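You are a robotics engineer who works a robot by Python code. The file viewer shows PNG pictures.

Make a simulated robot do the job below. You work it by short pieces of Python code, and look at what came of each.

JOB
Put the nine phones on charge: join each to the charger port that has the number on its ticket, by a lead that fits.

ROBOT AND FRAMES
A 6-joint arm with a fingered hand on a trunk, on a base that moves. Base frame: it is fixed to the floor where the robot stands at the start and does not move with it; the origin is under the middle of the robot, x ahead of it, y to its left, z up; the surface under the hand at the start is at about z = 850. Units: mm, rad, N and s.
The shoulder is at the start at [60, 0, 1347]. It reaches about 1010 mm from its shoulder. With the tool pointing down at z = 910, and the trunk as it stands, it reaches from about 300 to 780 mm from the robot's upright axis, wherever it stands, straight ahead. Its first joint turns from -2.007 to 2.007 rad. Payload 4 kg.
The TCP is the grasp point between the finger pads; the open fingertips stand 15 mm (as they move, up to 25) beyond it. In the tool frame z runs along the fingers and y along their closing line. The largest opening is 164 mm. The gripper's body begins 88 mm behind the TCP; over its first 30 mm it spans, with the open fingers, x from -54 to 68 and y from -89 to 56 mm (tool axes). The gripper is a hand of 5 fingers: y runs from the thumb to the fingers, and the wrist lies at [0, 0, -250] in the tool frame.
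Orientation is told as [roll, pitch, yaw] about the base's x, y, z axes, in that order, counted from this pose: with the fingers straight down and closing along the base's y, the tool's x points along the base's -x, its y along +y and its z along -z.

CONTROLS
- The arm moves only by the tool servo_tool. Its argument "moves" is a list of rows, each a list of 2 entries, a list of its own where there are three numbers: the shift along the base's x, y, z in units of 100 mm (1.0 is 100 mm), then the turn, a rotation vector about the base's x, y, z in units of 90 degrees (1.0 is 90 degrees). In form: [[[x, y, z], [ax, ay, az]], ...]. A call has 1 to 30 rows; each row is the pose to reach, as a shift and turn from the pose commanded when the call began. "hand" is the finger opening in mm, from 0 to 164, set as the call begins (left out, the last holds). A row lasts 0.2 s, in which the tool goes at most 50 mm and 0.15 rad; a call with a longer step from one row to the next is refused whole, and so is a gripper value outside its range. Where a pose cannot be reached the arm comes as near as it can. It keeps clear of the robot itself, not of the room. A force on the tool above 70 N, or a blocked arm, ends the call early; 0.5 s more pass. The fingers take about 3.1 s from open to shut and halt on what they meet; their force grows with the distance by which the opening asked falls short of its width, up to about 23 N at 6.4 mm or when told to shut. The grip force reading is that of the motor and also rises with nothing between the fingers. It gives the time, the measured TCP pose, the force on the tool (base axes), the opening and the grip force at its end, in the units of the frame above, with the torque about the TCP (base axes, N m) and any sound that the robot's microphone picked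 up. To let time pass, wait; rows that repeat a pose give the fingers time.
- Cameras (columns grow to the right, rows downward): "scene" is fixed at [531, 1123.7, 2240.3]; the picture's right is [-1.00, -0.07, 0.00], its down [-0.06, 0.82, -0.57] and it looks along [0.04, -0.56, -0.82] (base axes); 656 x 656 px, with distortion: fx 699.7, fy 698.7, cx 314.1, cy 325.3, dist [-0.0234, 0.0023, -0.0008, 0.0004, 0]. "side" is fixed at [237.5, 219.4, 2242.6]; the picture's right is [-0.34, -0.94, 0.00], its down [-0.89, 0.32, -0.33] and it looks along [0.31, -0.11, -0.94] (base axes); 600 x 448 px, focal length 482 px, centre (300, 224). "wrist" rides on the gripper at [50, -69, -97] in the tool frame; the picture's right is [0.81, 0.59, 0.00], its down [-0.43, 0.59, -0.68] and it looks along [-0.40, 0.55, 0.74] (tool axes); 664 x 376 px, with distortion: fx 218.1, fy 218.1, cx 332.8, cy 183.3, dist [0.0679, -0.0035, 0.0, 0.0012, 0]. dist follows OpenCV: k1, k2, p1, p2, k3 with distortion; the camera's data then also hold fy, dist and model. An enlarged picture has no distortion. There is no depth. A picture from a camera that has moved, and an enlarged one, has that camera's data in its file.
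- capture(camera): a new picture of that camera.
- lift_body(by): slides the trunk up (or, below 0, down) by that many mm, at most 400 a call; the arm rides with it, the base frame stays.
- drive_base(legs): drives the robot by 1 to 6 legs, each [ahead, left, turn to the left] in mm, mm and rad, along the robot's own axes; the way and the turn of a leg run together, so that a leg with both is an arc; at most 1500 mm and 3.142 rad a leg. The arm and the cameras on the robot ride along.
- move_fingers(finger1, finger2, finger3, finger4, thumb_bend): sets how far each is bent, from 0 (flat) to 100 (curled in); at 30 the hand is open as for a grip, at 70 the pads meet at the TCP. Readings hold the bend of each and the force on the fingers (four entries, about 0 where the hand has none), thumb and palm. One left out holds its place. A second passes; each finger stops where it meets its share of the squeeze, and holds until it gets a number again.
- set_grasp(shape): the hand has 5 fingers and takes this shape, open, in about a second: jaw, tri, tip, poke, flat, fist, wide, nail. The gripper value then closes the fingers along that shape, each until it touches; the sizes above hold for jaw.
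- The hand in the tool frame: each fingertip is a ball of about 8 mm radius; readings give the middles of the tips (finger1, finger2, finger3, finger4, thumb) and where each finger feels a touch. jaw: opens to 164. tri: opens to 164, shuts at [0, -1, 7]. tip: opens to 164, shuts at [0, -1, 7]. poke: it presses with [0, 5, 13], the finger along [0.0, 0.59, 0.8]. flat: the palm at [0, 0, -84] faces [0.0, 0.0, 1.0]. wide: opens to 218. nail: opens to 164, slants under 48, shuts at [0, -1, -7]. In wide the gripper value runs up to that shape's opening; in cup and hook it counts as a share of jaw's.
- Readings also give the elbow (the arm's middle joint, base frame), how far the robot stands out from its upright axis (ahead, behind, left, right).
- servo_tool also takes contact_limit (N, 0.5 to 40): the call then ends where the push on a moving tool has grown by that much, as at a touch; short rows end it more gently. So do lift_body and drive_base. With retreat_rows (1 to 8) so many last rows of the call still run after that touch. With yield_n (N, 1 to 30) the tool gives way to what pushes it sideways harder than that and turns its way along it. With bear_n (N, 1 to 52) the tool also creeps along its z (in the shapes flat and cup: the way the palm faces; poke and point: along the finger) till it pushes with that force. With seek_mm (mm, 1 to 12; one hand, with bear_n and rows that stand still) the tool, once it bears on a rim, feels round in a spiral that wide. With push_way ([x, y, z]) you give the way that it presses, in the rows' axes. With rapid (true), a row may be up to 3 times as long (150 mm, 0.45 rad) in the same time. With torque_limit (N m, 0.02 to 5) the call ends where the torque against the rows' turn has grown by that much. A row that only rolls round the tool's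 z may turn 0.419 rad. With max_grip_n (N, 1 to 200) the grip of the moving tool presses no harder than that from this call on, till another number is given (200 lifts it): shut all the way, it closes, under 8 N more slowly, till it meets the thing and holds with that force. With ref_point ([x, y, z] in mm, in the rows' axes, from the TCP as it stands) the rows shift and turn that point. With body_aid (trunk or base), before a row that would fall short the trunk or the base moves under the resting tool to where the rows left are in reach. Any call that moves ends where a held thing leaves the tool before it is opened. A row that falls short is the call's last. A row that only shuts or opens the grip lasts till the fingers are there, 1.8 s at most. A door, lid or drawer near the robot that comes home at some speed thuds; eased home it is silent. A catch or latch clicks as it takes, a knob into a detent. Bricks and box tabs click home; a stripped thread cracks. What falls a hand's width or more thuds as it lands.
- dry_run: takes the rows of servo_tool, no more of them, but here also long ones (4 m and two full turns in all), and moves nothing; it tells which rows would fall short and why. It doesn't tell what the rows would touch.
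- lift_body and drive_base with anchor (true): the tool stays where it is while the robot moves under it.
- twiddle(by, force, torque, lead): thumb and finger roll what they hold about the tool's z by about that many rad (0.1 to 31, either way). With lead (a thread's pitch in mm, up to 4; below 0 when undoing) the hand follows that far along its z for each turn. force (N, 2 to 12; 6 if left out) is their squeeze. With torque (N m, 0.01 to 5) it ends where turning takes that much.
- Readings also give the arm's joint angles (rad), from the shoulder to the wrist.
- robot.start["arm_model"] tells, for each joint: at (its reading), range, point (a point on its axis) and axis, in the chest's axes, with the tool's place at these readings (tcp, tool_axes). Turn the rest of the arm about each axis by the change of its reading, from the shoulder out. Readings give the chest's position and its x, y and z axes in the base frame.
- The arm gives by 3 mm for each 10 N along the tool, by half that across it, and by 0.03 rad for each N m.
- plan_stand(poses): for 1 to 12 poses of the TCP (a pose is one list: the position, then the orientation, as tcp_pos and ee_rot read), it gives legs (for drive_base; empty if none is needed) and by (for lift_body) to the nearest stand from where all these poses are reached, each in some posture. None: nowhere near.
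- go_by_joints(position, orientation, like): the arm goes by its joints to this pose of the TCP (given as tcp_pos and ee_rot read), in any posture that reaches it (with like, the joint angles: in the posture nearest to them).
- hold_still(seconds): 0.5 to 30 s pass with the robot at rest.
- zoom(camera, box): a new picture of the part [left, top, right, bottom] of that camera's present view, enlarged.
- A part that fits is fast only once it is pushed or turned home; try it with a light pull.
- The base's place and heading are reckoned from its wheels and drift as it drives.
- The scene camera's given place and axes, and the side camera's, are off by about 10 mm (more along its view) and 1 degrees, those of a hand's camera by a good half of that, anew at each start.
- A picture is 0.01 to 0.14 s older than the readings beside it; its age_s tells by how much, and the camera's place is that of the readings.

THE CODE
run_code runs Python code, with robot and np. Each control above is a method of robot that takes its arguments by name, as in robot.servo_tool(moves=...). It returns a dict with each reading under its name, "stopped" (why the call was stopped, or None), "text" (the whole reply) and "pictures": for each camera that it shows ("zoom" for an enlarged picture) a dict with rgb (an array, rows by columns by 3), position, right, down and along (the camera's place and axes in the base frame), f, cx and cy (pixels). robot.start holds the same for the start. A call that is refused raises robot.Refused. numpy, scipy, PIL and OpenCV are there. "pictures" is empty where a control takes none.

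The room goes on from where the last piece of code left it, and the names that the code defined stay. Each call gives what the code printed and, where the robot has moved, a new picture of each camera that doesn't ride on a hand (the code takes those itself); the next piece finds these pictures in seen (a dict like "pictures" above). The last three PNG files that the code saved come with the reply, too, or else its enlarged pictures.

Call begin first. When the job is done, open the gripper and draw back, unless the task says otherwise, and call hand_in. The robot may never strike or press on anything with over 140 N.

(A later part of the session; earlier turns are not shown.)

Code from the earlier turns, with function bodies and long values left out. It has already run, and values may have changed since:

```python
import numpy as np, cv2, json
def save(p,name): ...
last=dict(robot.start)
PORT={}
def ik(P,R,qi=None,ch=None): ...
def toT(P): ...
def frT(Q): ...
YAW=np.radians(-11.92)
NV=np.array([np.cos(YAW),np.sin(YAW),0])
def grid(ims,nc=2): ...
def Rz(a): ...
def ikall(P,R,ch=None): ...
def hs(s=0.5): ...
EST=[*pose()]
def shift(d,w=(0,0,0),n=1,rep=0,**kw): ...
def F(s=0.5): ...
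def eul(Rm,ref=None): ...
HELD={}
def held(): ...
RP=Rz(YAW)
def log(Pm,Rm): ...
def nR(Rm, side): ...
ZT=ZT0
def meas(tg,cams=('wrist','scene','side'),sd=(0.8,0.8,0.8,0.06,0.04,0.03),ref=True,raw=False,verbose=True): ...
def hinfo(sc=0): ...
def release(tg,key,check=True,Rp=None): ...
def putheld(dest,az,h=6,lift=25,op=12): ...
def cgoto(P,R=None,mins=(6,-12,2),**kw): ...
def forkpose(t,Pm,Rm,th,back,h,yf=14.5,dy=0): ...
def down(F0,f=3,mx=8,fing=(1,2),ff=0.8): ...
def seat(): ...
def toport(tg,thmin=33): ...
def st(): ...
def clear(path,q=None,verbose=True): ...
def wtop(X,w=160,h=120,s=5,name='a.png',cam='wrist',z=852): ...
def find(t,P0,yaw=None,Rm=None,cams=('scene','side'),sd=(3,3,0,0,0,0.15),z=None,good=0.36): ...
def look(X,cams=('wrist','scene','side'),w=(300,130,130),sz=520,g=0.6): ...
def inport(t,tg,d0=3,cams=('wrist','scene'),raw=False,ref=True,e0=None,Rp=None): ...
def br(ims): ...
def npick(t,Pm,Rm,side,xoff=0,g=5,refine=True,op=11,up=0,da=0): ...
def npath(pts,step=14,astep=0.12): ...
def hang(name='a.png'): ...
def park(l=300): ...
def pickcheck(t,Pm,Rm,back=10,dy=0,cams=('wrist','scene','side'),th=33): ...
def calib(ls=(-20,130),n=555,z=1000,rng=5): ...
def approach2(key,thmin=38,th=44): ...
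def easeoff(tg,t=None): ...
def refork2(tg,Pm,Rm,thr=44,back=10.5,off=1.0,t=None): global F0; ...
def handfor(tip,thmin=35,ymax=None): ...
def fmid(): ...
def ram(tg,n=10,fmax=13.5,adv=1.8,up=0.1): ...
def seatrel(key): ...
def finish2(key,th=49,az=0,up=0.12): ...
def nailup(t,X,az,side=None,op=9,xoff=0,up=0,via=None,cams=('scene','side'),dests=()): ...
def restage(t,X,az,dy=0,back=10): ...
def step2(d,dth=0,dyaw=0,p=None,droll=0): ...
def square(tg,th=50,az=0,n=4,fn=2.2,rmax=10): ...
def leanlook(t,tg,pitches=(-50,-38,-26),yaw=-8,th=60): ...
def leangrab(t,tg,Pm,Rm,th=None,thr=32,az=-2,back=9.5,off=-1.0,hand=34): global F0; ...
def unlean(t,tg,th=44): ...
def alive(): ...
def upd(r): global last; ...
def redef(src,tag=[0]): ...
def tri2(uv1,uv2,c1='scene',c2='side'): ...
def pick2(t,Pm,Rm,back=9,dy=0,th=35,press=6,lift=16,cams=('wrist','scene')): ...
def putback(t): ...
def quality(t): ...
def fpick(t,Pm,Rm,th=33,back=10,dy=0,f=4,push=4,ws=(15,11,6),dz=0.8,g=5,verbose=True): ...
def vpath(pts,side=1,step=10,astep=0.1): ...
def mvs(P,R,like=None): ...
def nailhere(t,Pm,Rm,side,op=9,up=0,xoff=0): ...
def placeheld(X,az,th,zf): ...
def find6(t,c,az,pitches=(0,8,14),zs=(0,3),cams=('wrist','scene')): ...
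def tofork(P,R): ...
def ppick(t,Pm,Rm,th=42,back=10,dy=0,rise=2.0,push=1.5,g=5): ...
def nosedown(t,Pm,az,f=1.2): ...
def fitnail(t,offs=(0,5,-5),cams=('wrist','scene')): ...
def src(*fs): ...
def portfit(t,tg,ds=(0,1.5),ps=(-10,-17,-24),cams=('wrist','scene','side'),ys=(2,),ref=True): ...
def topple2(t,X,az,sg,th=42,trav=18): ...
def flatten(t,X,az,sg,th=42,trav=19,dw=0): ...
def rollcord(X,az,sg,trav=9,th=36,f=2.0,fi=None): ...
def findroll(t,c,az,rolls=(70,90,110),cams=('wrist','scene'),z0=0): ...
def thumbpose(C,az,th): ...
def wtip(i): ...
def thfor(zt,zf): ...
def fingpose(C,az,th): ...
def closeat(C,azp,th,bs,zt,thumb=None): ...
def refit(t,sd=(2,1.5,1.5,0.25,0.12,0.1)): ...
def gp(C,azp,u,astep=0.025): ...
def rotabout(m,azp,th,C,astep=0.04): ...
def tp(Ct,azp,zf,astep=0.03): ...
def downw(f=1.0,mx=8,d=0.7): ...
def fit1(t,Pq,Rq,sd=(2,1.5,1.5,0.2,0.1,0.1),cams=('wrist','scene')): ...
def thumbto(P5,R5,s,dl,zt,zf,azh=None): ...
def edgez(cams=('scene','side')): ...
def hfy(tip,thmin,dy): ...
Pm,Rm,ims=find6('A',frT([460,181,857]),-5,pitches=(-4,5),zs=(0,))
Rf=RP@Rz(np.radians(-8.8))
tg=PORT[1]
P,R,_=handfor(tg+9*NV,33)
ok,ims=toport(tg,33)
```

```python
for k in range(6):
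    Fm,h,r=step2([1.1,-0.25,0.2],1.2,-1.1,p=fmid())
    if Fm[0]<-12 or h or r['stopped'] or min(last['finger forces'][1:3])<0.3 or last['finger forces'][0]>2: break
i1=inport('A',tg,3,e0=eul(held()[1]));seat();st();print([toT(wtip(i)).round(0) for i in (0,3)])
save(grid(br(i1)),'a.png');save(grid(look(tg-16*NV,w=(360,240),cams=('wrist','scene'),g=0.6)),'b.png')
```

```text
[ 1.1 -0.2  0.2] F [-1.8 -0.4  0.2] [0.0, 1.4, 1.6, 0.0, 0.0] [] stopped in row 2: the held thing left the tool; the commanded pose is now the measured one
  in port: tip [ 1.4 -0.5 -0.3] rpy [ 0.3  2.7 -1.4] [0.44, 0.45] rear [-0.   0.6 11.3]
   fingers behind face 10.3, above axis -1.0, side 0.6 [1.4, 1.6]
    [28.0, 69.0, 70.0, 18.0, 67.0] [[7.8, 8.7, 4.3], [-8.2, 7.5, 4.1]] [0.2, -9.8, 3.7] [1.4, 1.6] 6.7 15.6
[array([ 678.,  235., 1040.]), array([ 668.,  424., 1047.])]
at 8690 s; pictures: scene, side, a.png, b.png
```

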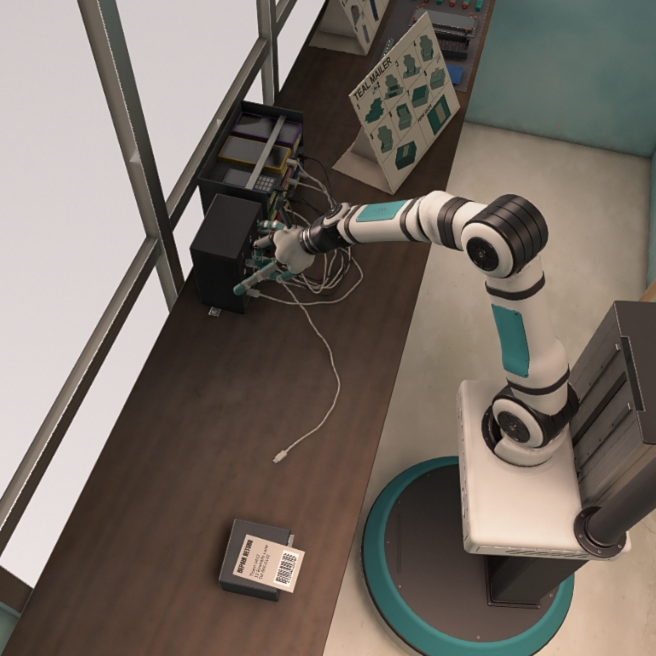

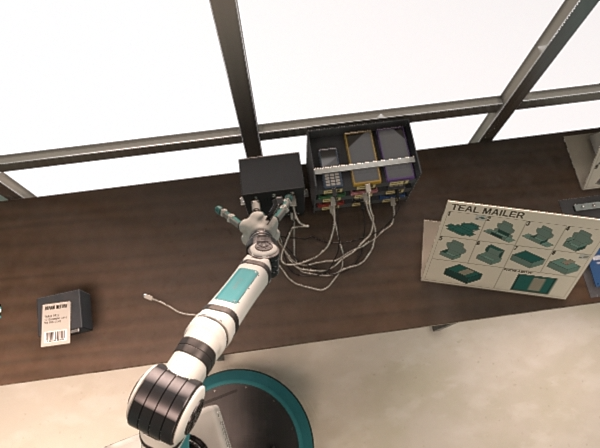

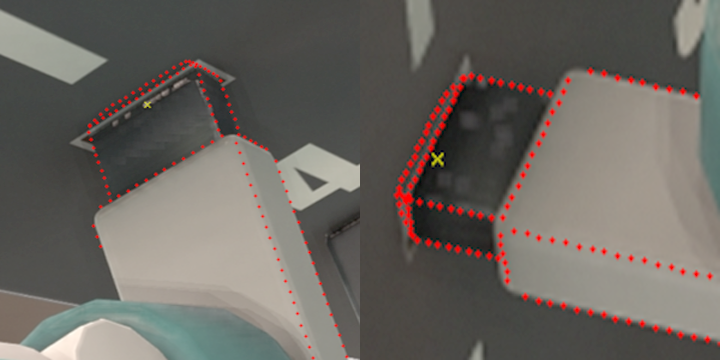

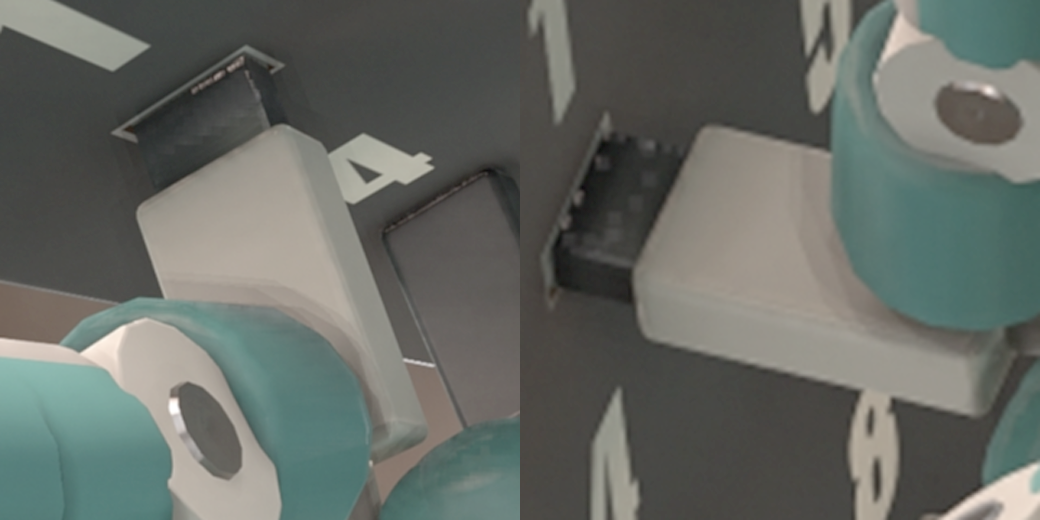

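```python
for k in range(6):
    Fm,h,r=step2([1.2,-0.15,-0.15 if k<3 else 0.15],1.0,-1.0,p=fmid())
    if Fm[0]<-12 or h or min(last['finger forces'][1:3])<0.3 or last['finger forces'][0]>2: break
i1=inport('A',tg,3,e0=eul(held()[1]));seat();st();print([toT(wtip(i)).round(0) for i in (0,3)])
save(grid(br(i1)),'a.png');save(grid(look(tg-16*NV,w=(360,240),cams=('wrist','scene'),g=0.6)),'b.png')
```

```text
[ 1.2 -0.2 -0.2] F [-2.7 -0.6 -0. ] [0.1, 1.7, 1.8, 0.1, 0.1] [] 
[ 1.2 -0.2 -0.2] F [-3.5 -0.2  0. ] [0.1, 1.7, 1.9, 0.0, 0.0] [] 
[ 1.2 -0.2 -0.2] F [-4.1 -0.7 -0.1] [0.0, 1.8, 2.0, 0.0, 0.0] [] 
[ 1.2 -0.2  0.2] F [-5.  -0.4 -0.1] [0.1, 2.0, 2.4, 0.0, 0.0] [] 
[ 1.2 -0.2  0.2] F [-6.4  0.3  0.3] [0.0, 2.0, 4.6, 0.0, 0.0] [] 
[ 1.2 -0.2  0.2] F [-8.4  0.3 -0.1] [0.1, 2.2, 6.3, 0.1, 0.0] [] 
  in port: tip [ 4.1 -0.3 -0.8] rpy [1.  3.2 0.4] [0.43, 0.46] rear [-0.7  4.2  8.6]
   fingers behind face 5.8, above axis -1.7, side 1.0 [2.2, 6.3]
    [28.0, 69.0, 69.0, 18.0, 67.0] [[9.1, 9.2, 4.7], [-7.8, 8.7, 5.2]] [-0.4, -7.7, 3.7] [2.2, 6.3] 7.1 13.9
[array([ 673.,  231., 1043.]), array([ 682.,  420., 1050.])]
at 8704 s; pictures: scene, side, a.png, b.png
```

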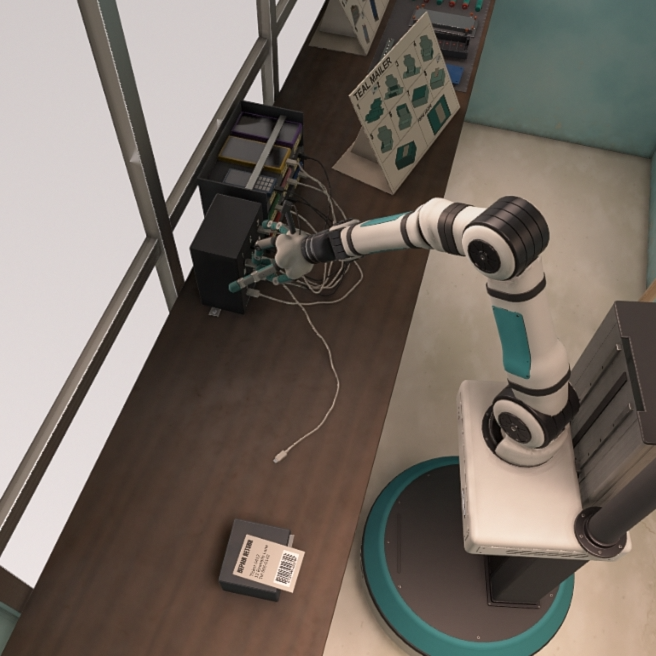

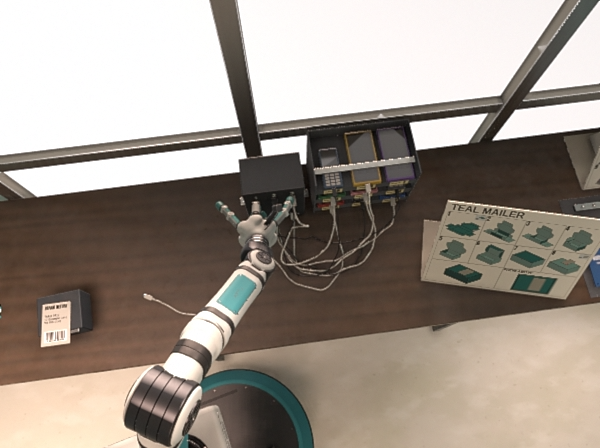

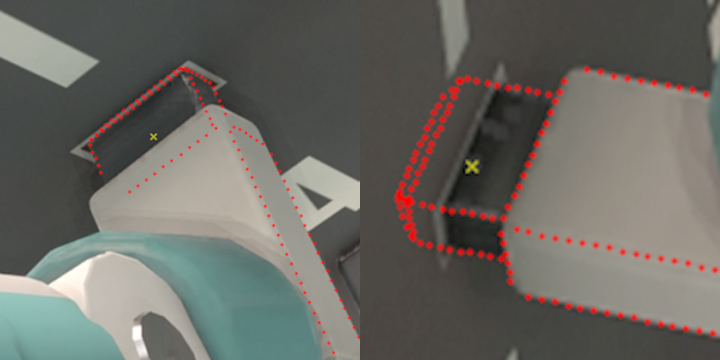

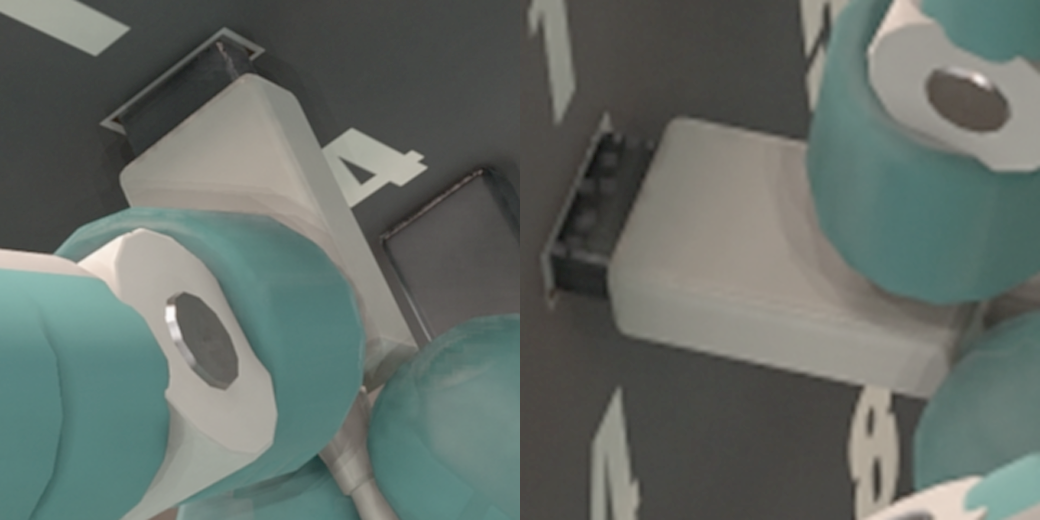

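```python
for k in range(7):
    Fm,h,r=step2([1.4,0,0.2],0,0.6 if k<3 else 0,p=fmid())
    if Fm[0]<-16 or h or min(last['finger forces'][1:3])<0.3 or last['finger forces'][0]>2: break
st();print([toT(wtip(i)).round(0) for i in (0,3)])
save(grid(look(tg-16*NV,w=(360,240),cams=('wrist','scene'),g=0.6)),'b.png')
```

```text
[1.4 0.  0.2] F [-8.8  0.1 -0.2] [0.1, 2.5, 7.0, 0.0, 0.0] [] 
[1.4 0.  0.2] F [-11.9   0.9  -0.1] [0.0, 2.9, 9.3, 0.0, 0.0] [] 
[1.4 0.  0.2] F [-11.4   0.7   0.4] [0.0, 3.2, 8.7, 0.0, 0.0] [] 
[1.4 0.  0.2] F [-12.8   1.1   0.2] [0.0, 3.4, 10.3, 0.0, 0.1] [] 
   [sound] 8712.5 heard: snap
[1.4 0.  0.2] F [-9.7  0.7  0.1] [0.0, 2.8, 8.3, 0.1, 0.1] ['heard: snap'] 
    [28.0, 69.0, 69.0, 18.0, 67.0] [[9.1, 9.2, 4.7], [-7.8, 8.7, 5.2]] [-0.4, -7.7, 3.7] [2.8, 8.3] 6.9 14.3
[array([ 683.,  232., 1044.]), array([ 687.,  421., 1051.])]
at 8715 s; pictures: scene, side, b.png
```

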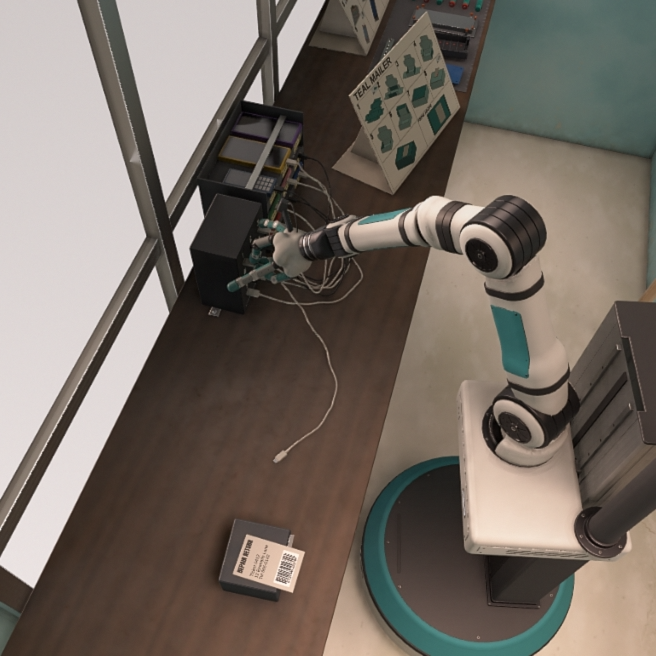

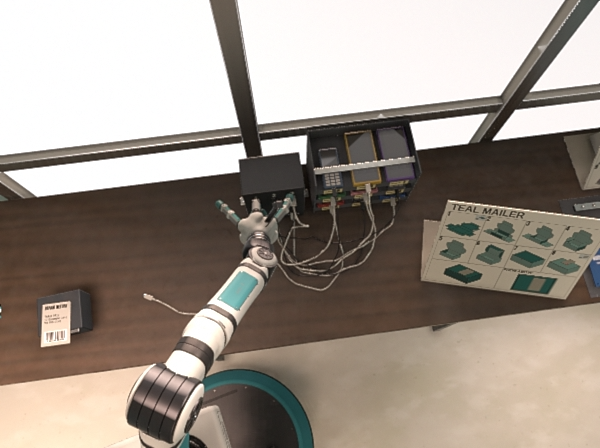

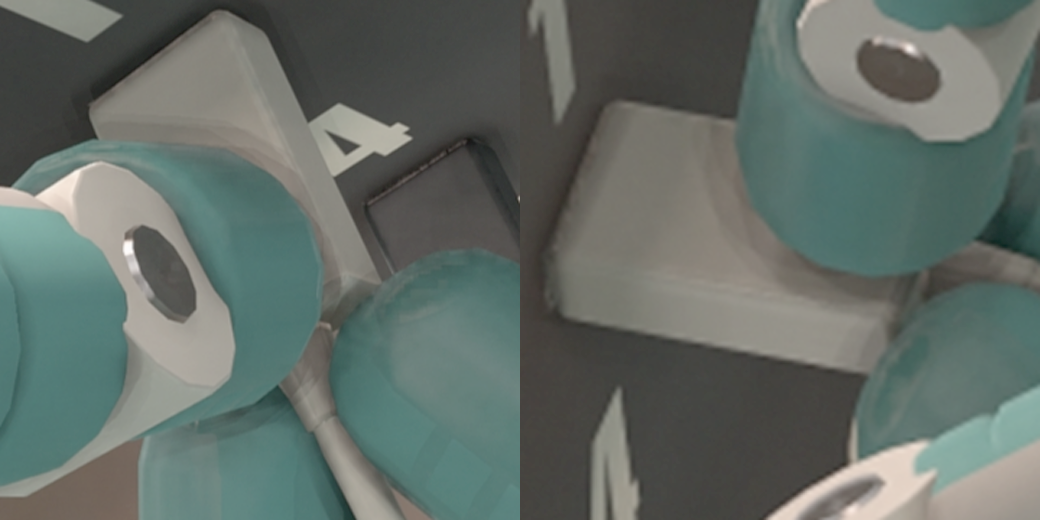

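```python
shift([0,0,0],rep=0,max_grip_n=5)
ims=release(tg,('c',1));st()
P,R=fingpose(frT([570,340,1090]),5,45);cgoto(P,R,step=8,g=0.1,mins=(6,-12,-12));hs()
P,R=fingpose(frT([560,560,1060]),25,25);cgoto(P,R,step=20);hs()
Pm,Rm,i2=find('C',frT([517,668,853.5]),yaw=YAW+np.radians(62),cams=('scene','side'),sd=(5,5,0,0,0,0.2))
save(grid(br(ims+i2)),'a.png');wtop((500,520),w=440,h=320,s=2.4,name='b.png',cam='side',z=853);
```

```text
in port: tip [ 9.5 -0.4 -0.5] rpy [0.7 0.6 0.1] [0.53, 0.52] rear [-1.5 10.7 37.4]
[]
    [0.0, 64.0, 63.0, 0.0, 64.0] [[11.2, 16.9, 5.8], [-12.0, 17.3, 6.5]] [0.3, -21.5, 6.7] [0.0, 0.0] 0.0 25.3
find C [498.5  675.07 853.5 ] [ 0.   0.  60.5] 0.21 9
at 8730 s; pictures: scene, side, a.png, b.png
```

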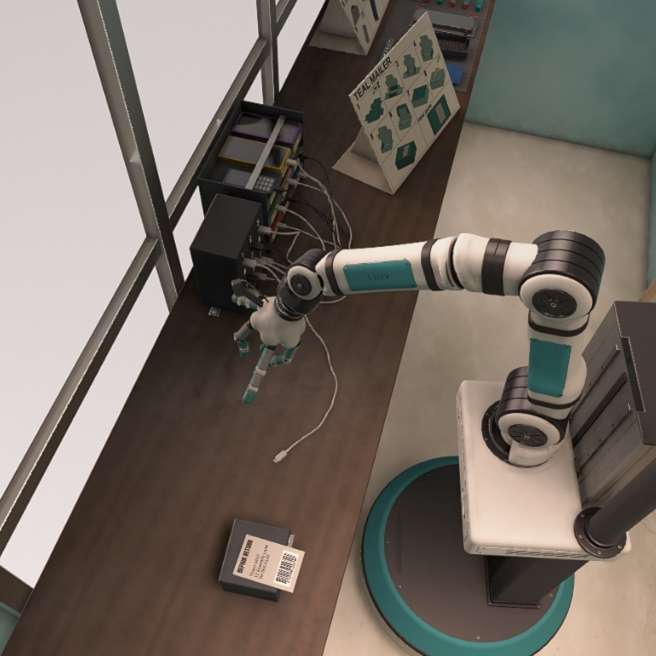

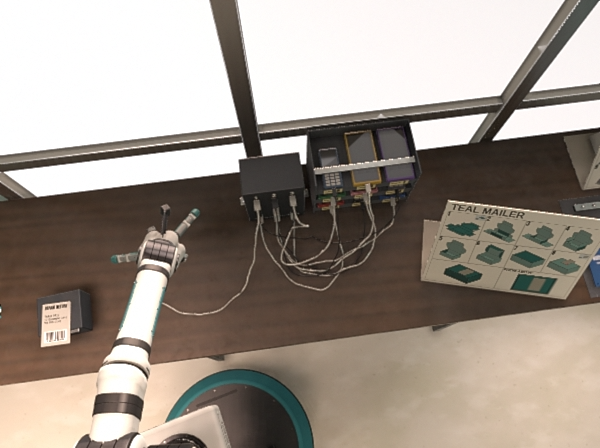

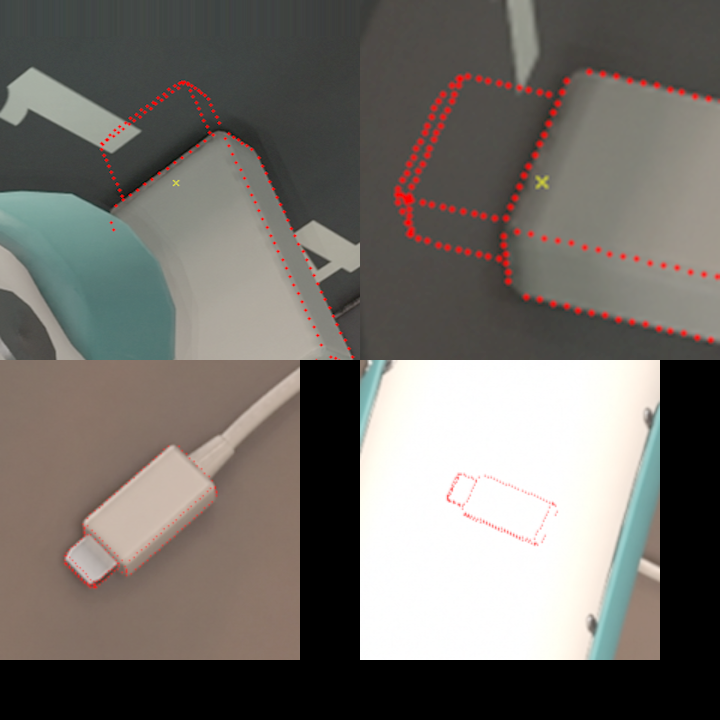

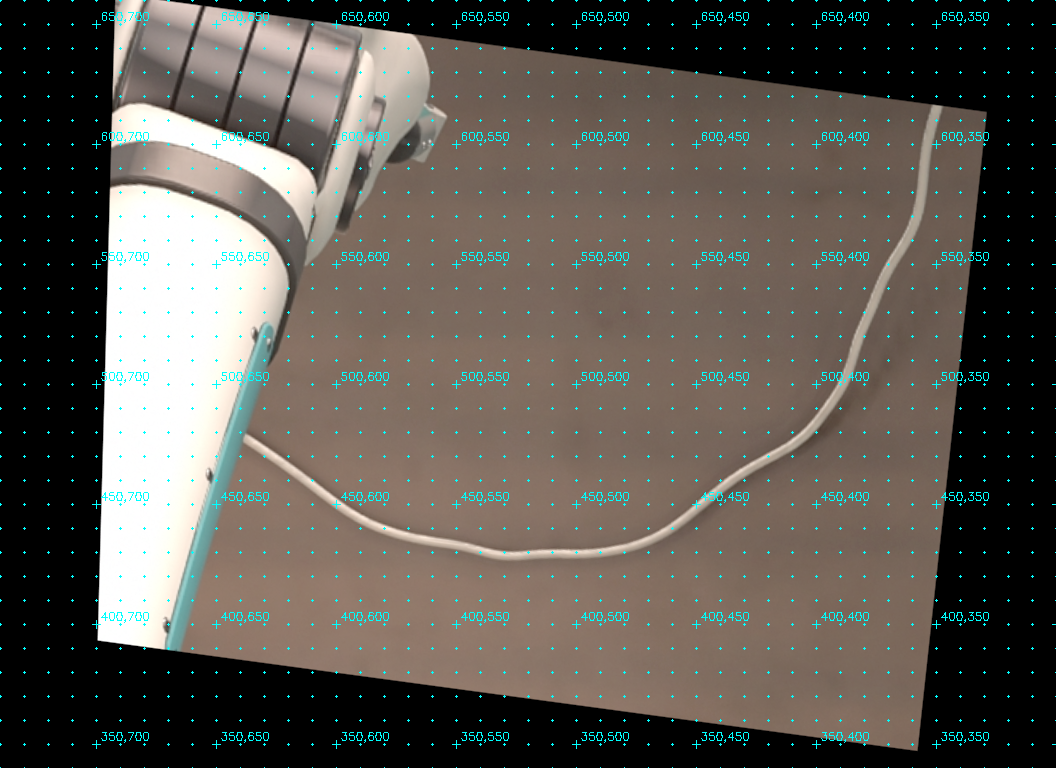

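```python
R=nR(Rm,1);q=ikall(Pm+[0,0,75],R)[0];P=frT([540,640,1020]);qv,e=ik(P,R,q);mvs(P,R,like=qv)
cgoto(Pm+[0,0,75],R,step=20);upd(robot.set_grasp(shape='nail'))
Pm,Rm=npick('C',Pm,Rm,1,op=9);print(np.round(last['joint angles'],2),last['grip_width'])
a=np.hstack(look(EST[0]-[0,0,10],w=(370,400),cams=('wrist','scene')));save(a,'a.png')
assert last['grip_width']>8 and last['finger forces'][4]>2
npath([((540,680),70,100),((620,700),90,110),((570,715),120,80),((480,690),145,30)])
wtop((540,520),w=440,h=320,s=2.4,name='b.png',cam='side',z=853);
```

```text
find C [497.38 674.07 853.5 ] [ 0.   0.  60.4] 0.51 2
down [498.6 673.5 848.2] [0.1, 1.6, 3.3, 0.1, 2.7, 0.0]
held 13.3 [0.1, 1.9, 1.8, 0.0, 3.8, 0.0] None
[-0.01  0.45  0.    2.07  0.    0.61  0.76] 13.3
npath [479. 690. 880.] [-0.06  0.41  0.    2.12  0.01  0.62 -0.68] 13.0 [0.0, 2.2, 1.8, 0.0, 4.0] None
at 8763 s; pictures: scene, side, a.png, b.png
```

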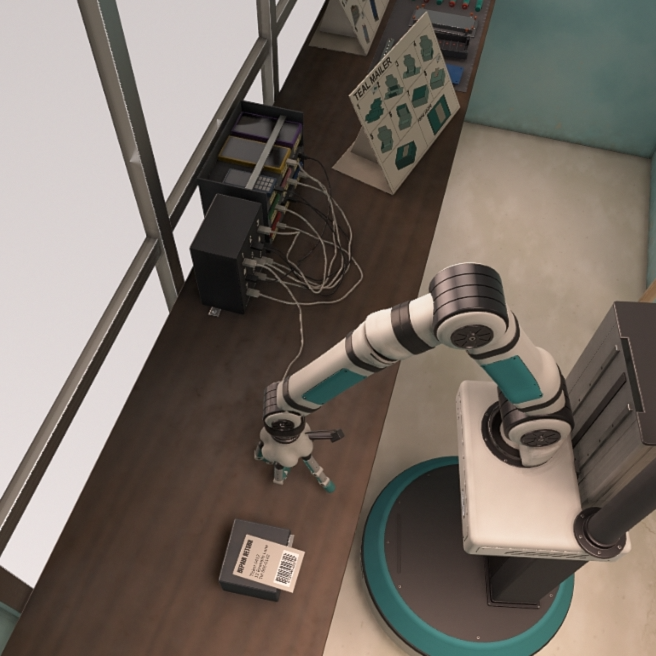

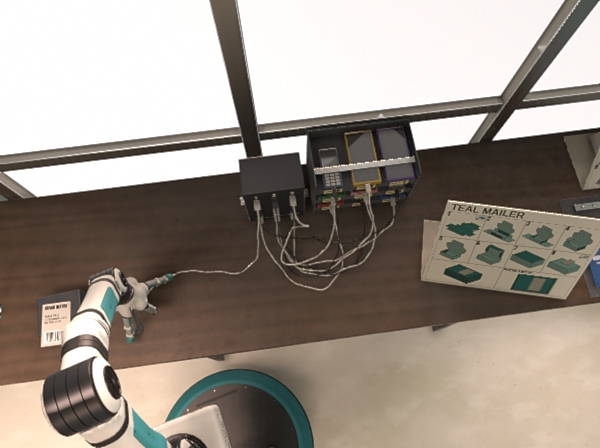

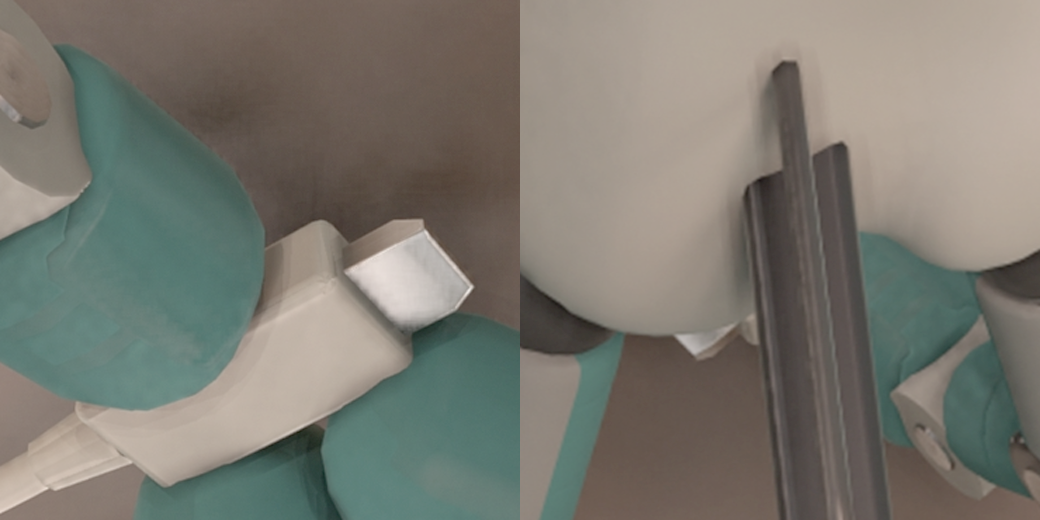

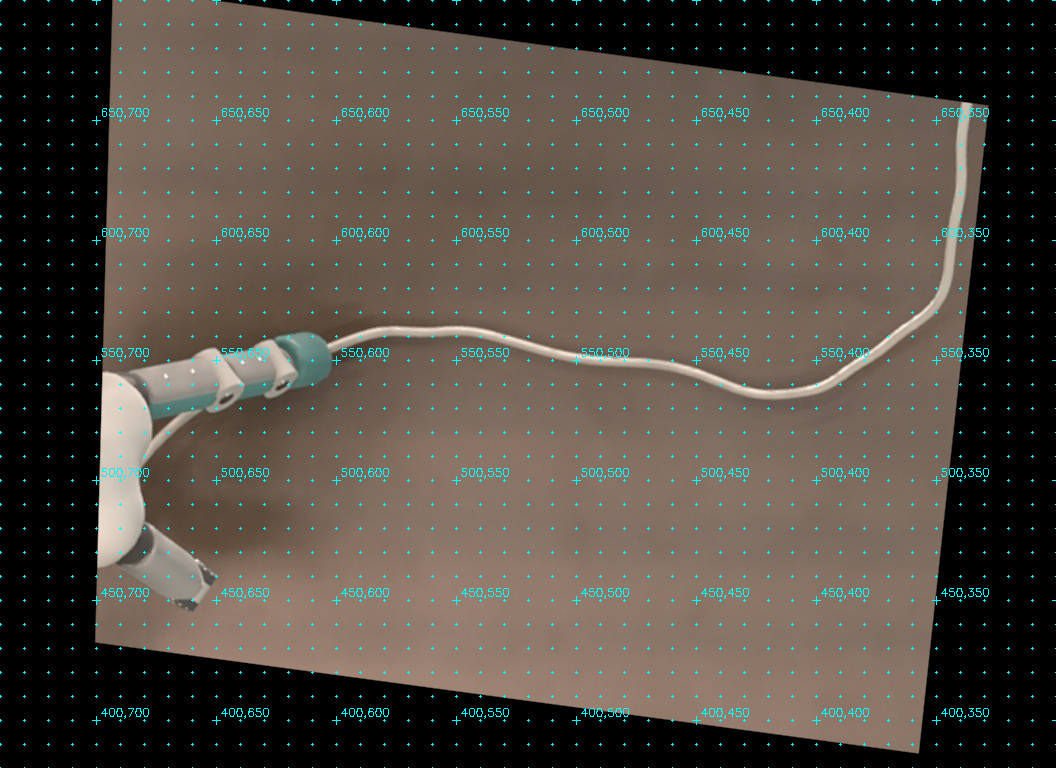

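```python
c,Rp=putheld((475,680),160,h=1.5,lift=20)
cgoto(EST[0]+[0,0,60],step=20);hs()
Pm,Rm,ims=find('C',c,Rm=Rp@Rz(-0.25),cams=('wrist','scene'),sd=(4,4,0,0,0,0.2))
P2,R2,i2=findroll('C',Pm,eul(Rm)[2],rolls=(0,45,90,135))
save(grid(br(ims+i2)),'a.png')
```

```text
find C [472.54 683.64 853.5 ] [  0.    0.  154.2] 0.39 2
findroll [472.5 683.6 853.7] [  8.2   1.8 154.1] [0.44, 0.42, 0.39, 0.26]
at 8770 s; pictures: scene, side, a.png
```

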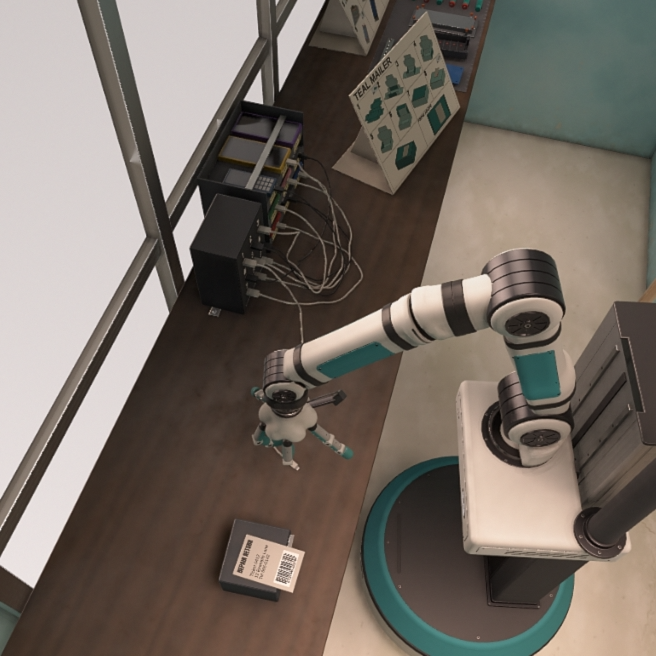

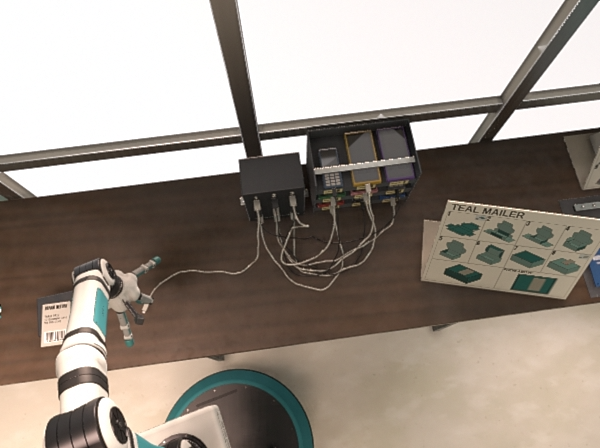

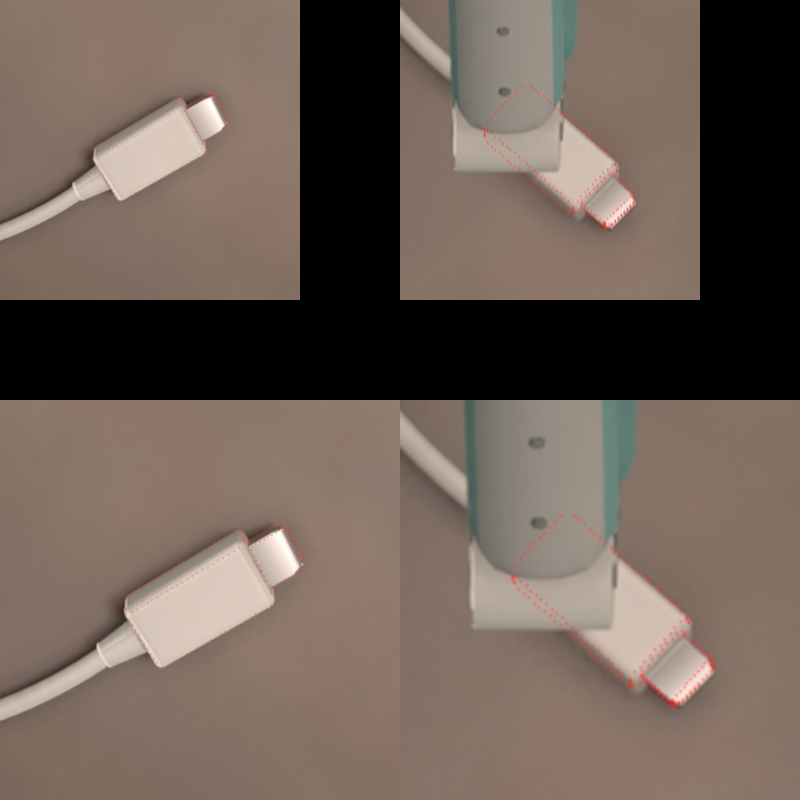

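```python
ok=nailhere('C',Pm,Rm,-1);print(ok,np.round(last['joint angles'],2))
assert ok
npath([((435,610),180,35),((388,475),225,35),((352,340),272,35),((350,245),325,35),((400,198),372,45),((459,184),374,45)])
Pq,Rq=held();print((toT(Pq)-toT(EST[0])).round(1),eul(Rq).round(1))
wtop((470,270),w=360,h=300,s=2.8,name='b.png',cam='scene',z=853);
P2,R2,i1=refit('C',sd=(1.5,1,1,0.15,0.08,0.06));save(grid(br(i1)),'a.png')
```

```text
find C [472.91 684.46 853.5 ] [  0.    0.  153.8] 0.63 2
down [471.9 683.3 849.4] [0.1, 2.8, 1.6, 0.0, 2.8, 0.0]
held 12.7 [0.1, 2.0, 1.9, 0.0, 3.6, 0.0] None
True [-0.05  0.41  0.    2.14  0.    0.59  2.3 ]
npath [459. 184. 894.] [ 0.98  0.61  0.    1.72  0.    0.81 -2.57] 13.2 [0.1, 1.8, 2.1, 0.0, 3.9] None
[ 0.1 -1.3  4.1] [ 0.  -0.1 13.8]
[461.  183.3 897.1] [-2.  -1.9 11. ] 0.6 fingers rel rear [10.1 12.1  5.4]
at 8804 s; pictures: scene, side, b.png, a.png
```

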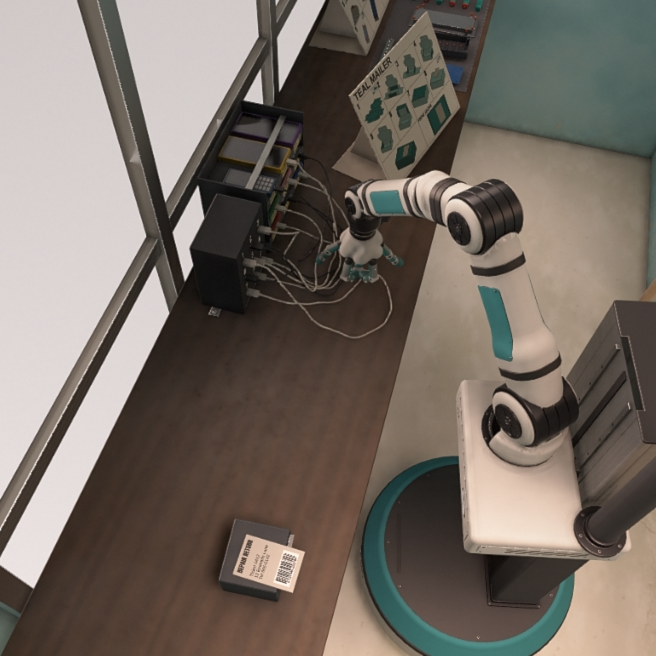

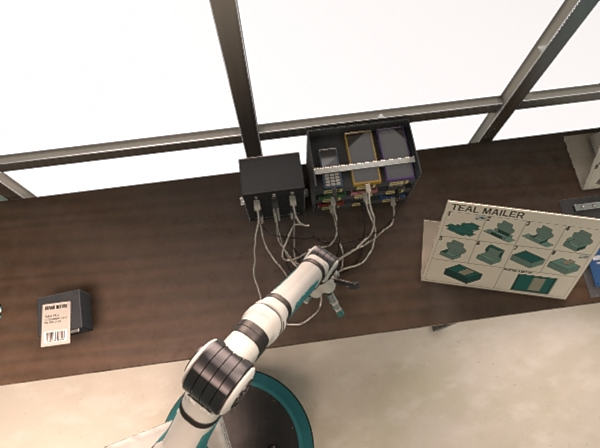

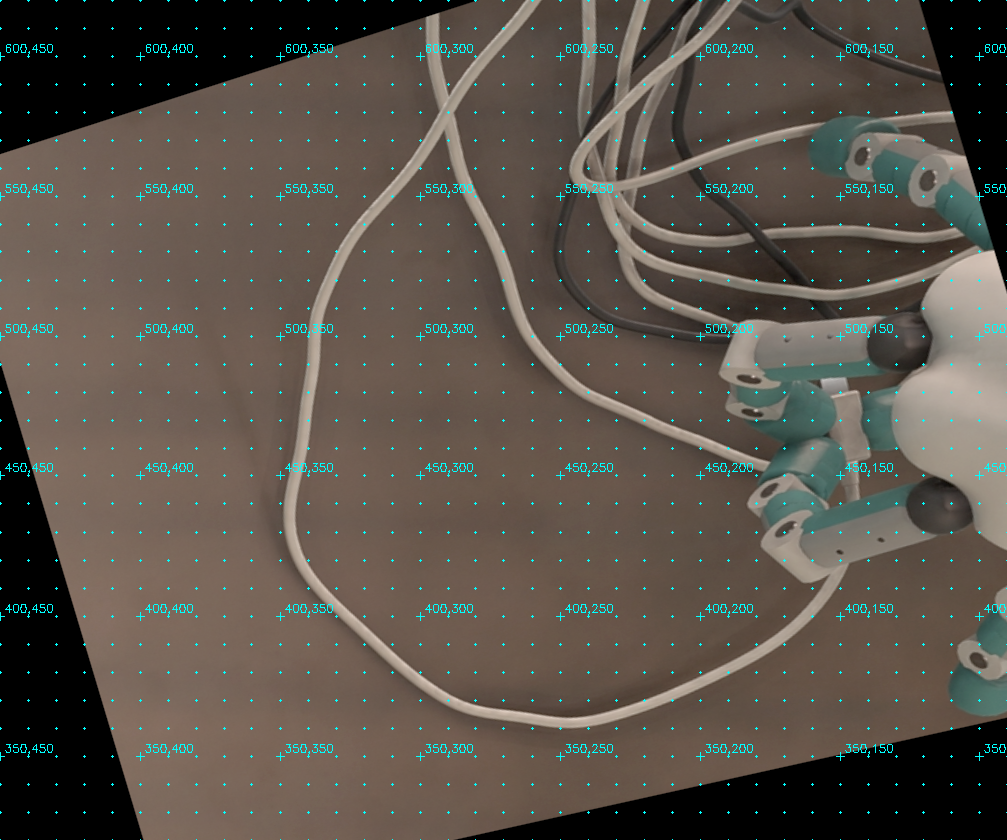

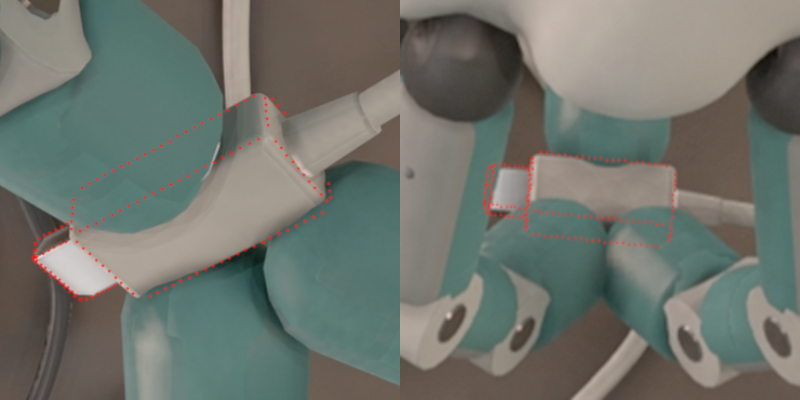

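```python
Pq,Rq=held();off=toT(Pq)-toT(EST[0]);X=np.array([461.5,184.5])-off[:2];a=eul(Rq)[2];F0=F(0.5)
npath([((X[0],X[1]),17,40),((X[0],X[1]),17,9)],step=4);print(toT(F(0.5)-F0).round(1),last['finger forces'],toT(held()[0]).round(1))
shift([0,0,0],rep=2,hand=23);shift([0,0,70],n=6,rep=1);HELD.clear();hs()
b=wtop((460,185),w=90,h=90,s=6,name=None,cam='scene',z=857);a=wtop((460,185),w=90,h=90,s=6,name=None,z=857)
Pm,Rm,ims=find6('C',frT([462,181,857]),-10,pitches=(-4,6),zs=(0,));save(grid(br(ims)),'b.png');save(grid([a,b]),'a.png')
```

```text
npath [460. 185. 859.] [ 0.98  0.68  0.    1.72  0.    0.75 -2.67] 13.2 [0.6, 1.9, 2.1, 1.6, 3.9] None
[-0.7  0.3  1.7] [0.5, 1.9, 2.1, 1.7, 4.0, 0.0] [461.7 184.2 861.5]
find6 [464.1 178.7 855. ] [ -0.7   5.5 -20.3] 0.51 [0.51, 0.5] neck end z 6.9
at 8811 s; pictures: scene, side, b.png, a.png
```

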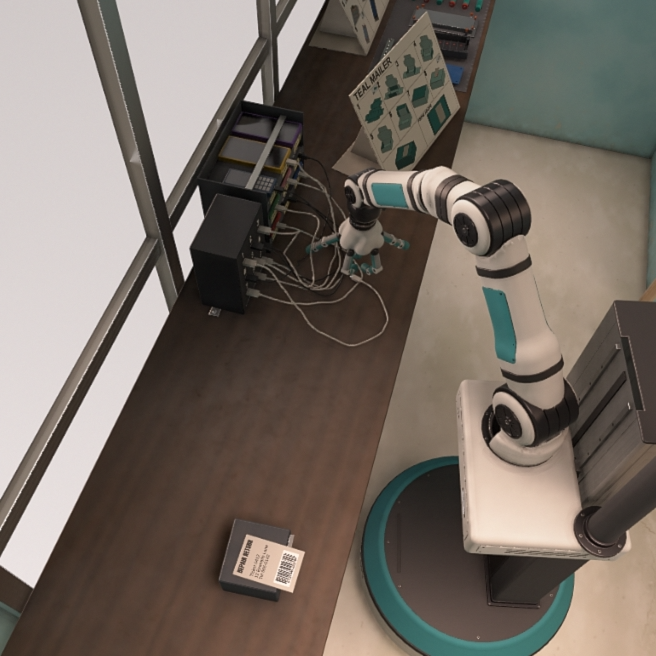

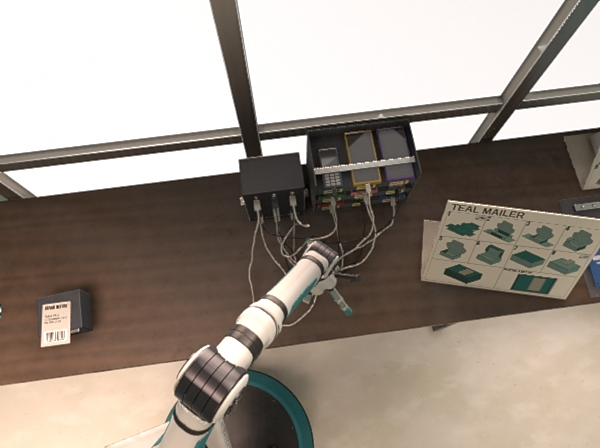

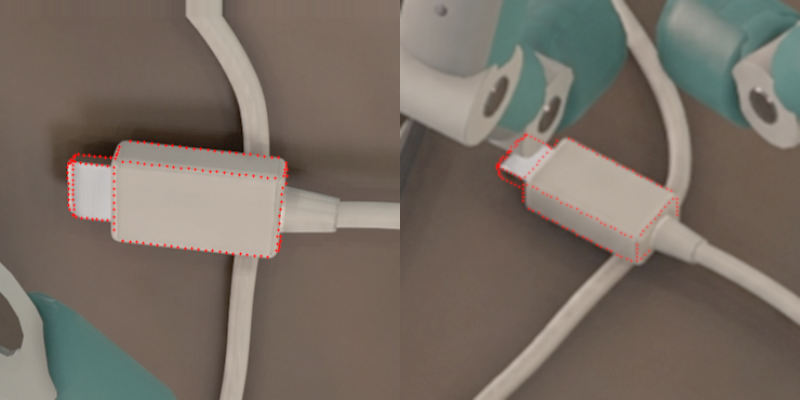

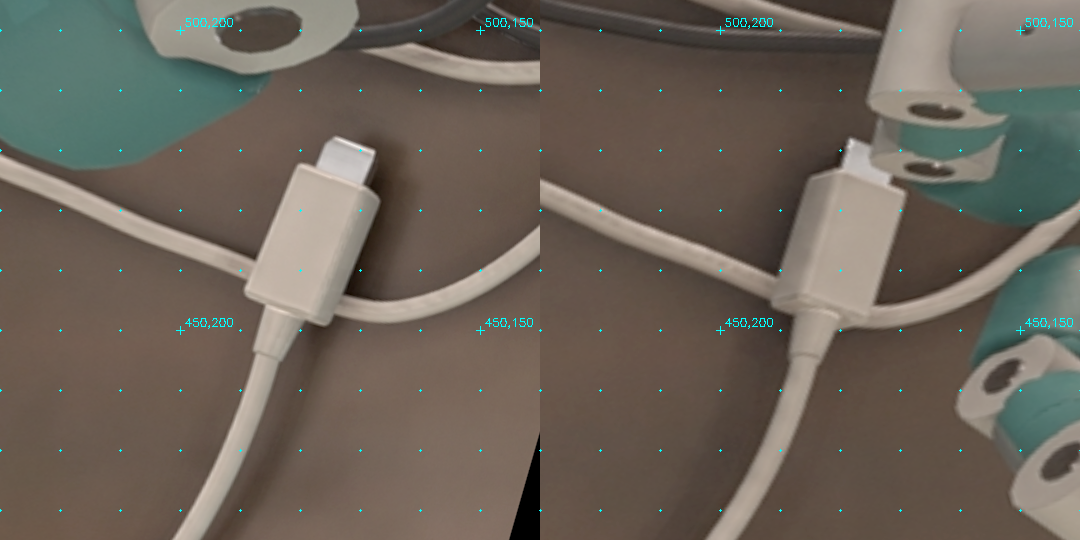

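```python
cgoto(frT([400,200,1000]),step=15);upd(robot.set_grasp(shape='tri'));shift([0,0,0],rep=0,hand=22,max_grip_n=5)
Rf=RP@Rz(np.radians(-20))
P,R=forkpose('C',Pm,Rf,33,55,130,dy=12);tofork(P,R)
P,R=forkpose('C',Pm,Rf,33,10,40);cgoto(P,R,step=15);hs()
P,R=forkpose('C',Pm,Rf,33,9.5,22);cgoto(P,R,step=8);hs()
Pm,Rm,i1=find6('C',Pm,-20,pitches=(6,),zs=(0.5,));log(Pm,Rm)
P2,R2,i2=find('C',Pm,Rm=Rf,cams=('wrist',),sd=(2,2,0,0,0,0.06),z=855.6)
ax=R2[:,0];az=eul(R2)[2];C=P2-ax*(12+8.2);C[2]=ZT+10.6
P,R=fingpose(C,az,31);cgoto(P,R,step=3,g=0.1);hs();F0=F(0.5)
down(F0,f=1.2,mx=6,ff=0.4);log(P2,R2);print(toT(EST[0]+EST[1]@fmid()));st()
ims=[wtop((455,183),w=60,h=60,s=8,name=None,z=857),wtop((455,183),w=60,h=60,s=8,name=None,z=857,cam='scene')]
save(grid(ims),'b.png')
```

```text
[ 1.23  0.18  0.    2.2  -2.23 -0.55 -1.61]
find6 [464.4 179.8 855.9] [  3.6   8.5 -19. ] 0.57 [0.61] neck end z 8.8
b [65.0, 65.0, 65.0] f [0.0, 0.0, 0.0] tips [[-24.2, -10.2, 13.7], [-24.1, 11.2, 13.0], [1.1, 0.5, 34.7]] touch [None, None, None] F [0.4 0.3 0.2]
find C [464.59 179.91 855.6 ] [  0.    0.  -22.3] 0.54 2
b [65.0, 65.0, 65.0] f [1.2, 1.5, 0.0] tips [[-19.9, -10.4, 2.4], [-20.0, 11.0, 3.0], [8.6, -0.5, 19.4]] touch [[-17.0, -6.2, -5.7], [-15.5, 6.2, -7.0], None] F [-0.8  0.6  2.6]
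[446.26 187.79 858.34]
    [0.0, 65.0, 65.0, 0.0, 65.0] [[10.1, 14.7, 6.1], [-11.3, 14.5, 5.5]] [0.3, -18.5, 6.5] [1.2, 1.5] 0.0 20.8
at 8837 s; pictures: scene, side, b.png
```

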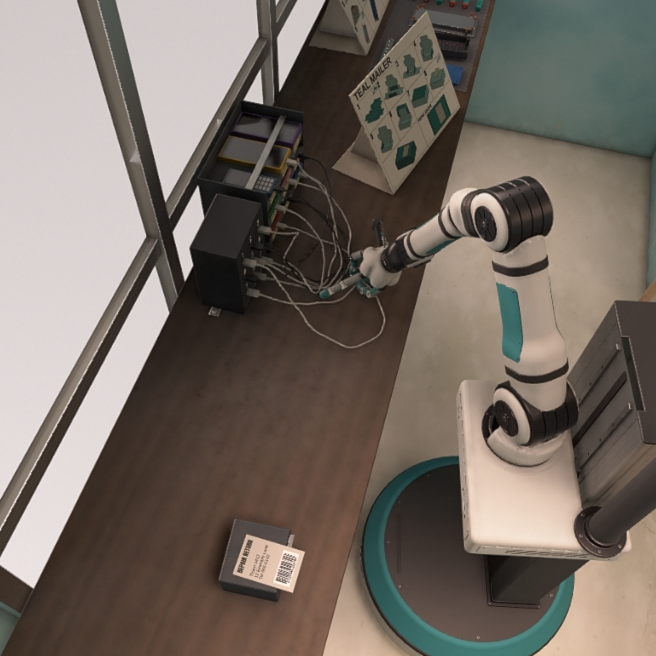

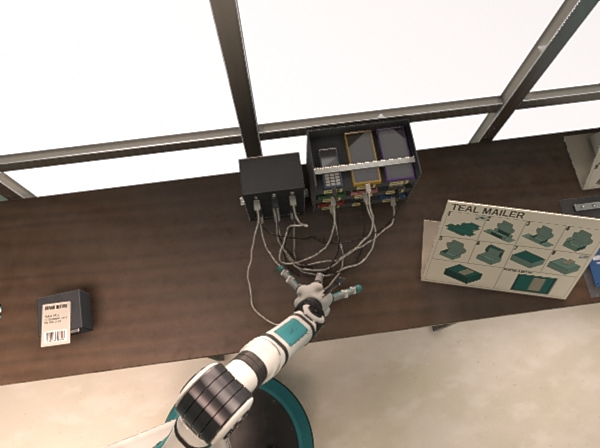

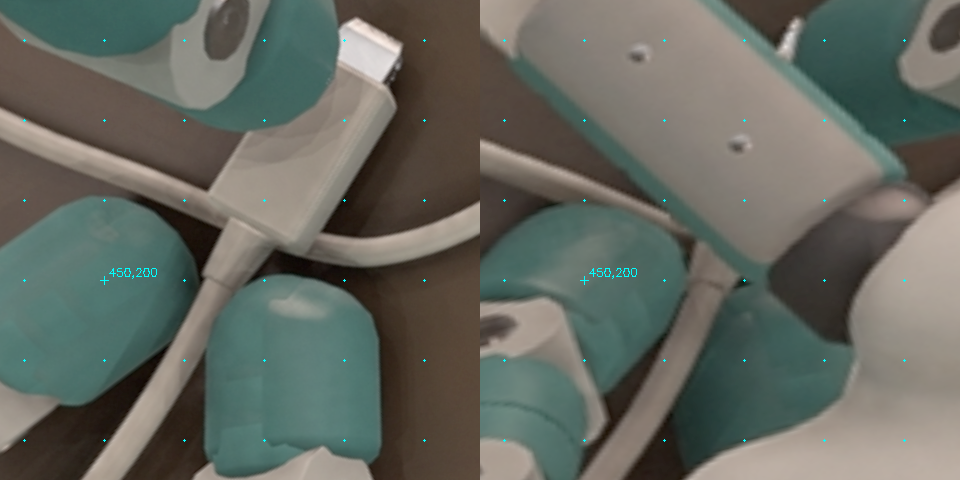

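```python
shift([0,0,0.9],rep=1,g=0.1);hs()
P3,R3,i3=find6('C',P2+R2[:,0]*1.5,-28,pitches=(8,),zs=(0,));log(P3,R3)
Pf,Rf,i2=find('C',P3,Rm=RP@Rz(np.radians(eul(R3)[2])),cams=('wrist',),sd=(2,2,0,0,0,0.06),z=855.5);log(Pf,Rf)
save(grid(br(i3+i2)),'a.png')
```

```text
find6 [465.9 176.2 854.6] [  1.9   9.7 -29.4] 0.53 [0.55] neck end z 7.9
b [65.0, 65.0, 65.0] f [1.1, 1.1, 0.1] tips [[-22.3, -11.0, -0.8], [-24.1, 10.8, -1.8], [2.1, 3.9, 22.0]] touch [[-17.4, -6.7, -7.5], [-19.1, 6.6, -8.1], None] F [-0.2 -0.   2.1]
find C [465.94 175.9  855.5 ] [  0.    0.  -32.1] 0.47 2
b [65.0, 65.0, 65.0] f [1.1, 1.1, 0.1] tips [[-21.8, -11.8, 1.6], [-24.6, 9.9, 1.7], [5.4, 3.6, 20.6]] touch [[-18.3, -7.1, -5.7], [-20.6, 6.1, -5.4], None] F [ 0.2 -0.1  2.1]
at 8838 s; pictures: scene, side, a.png
```

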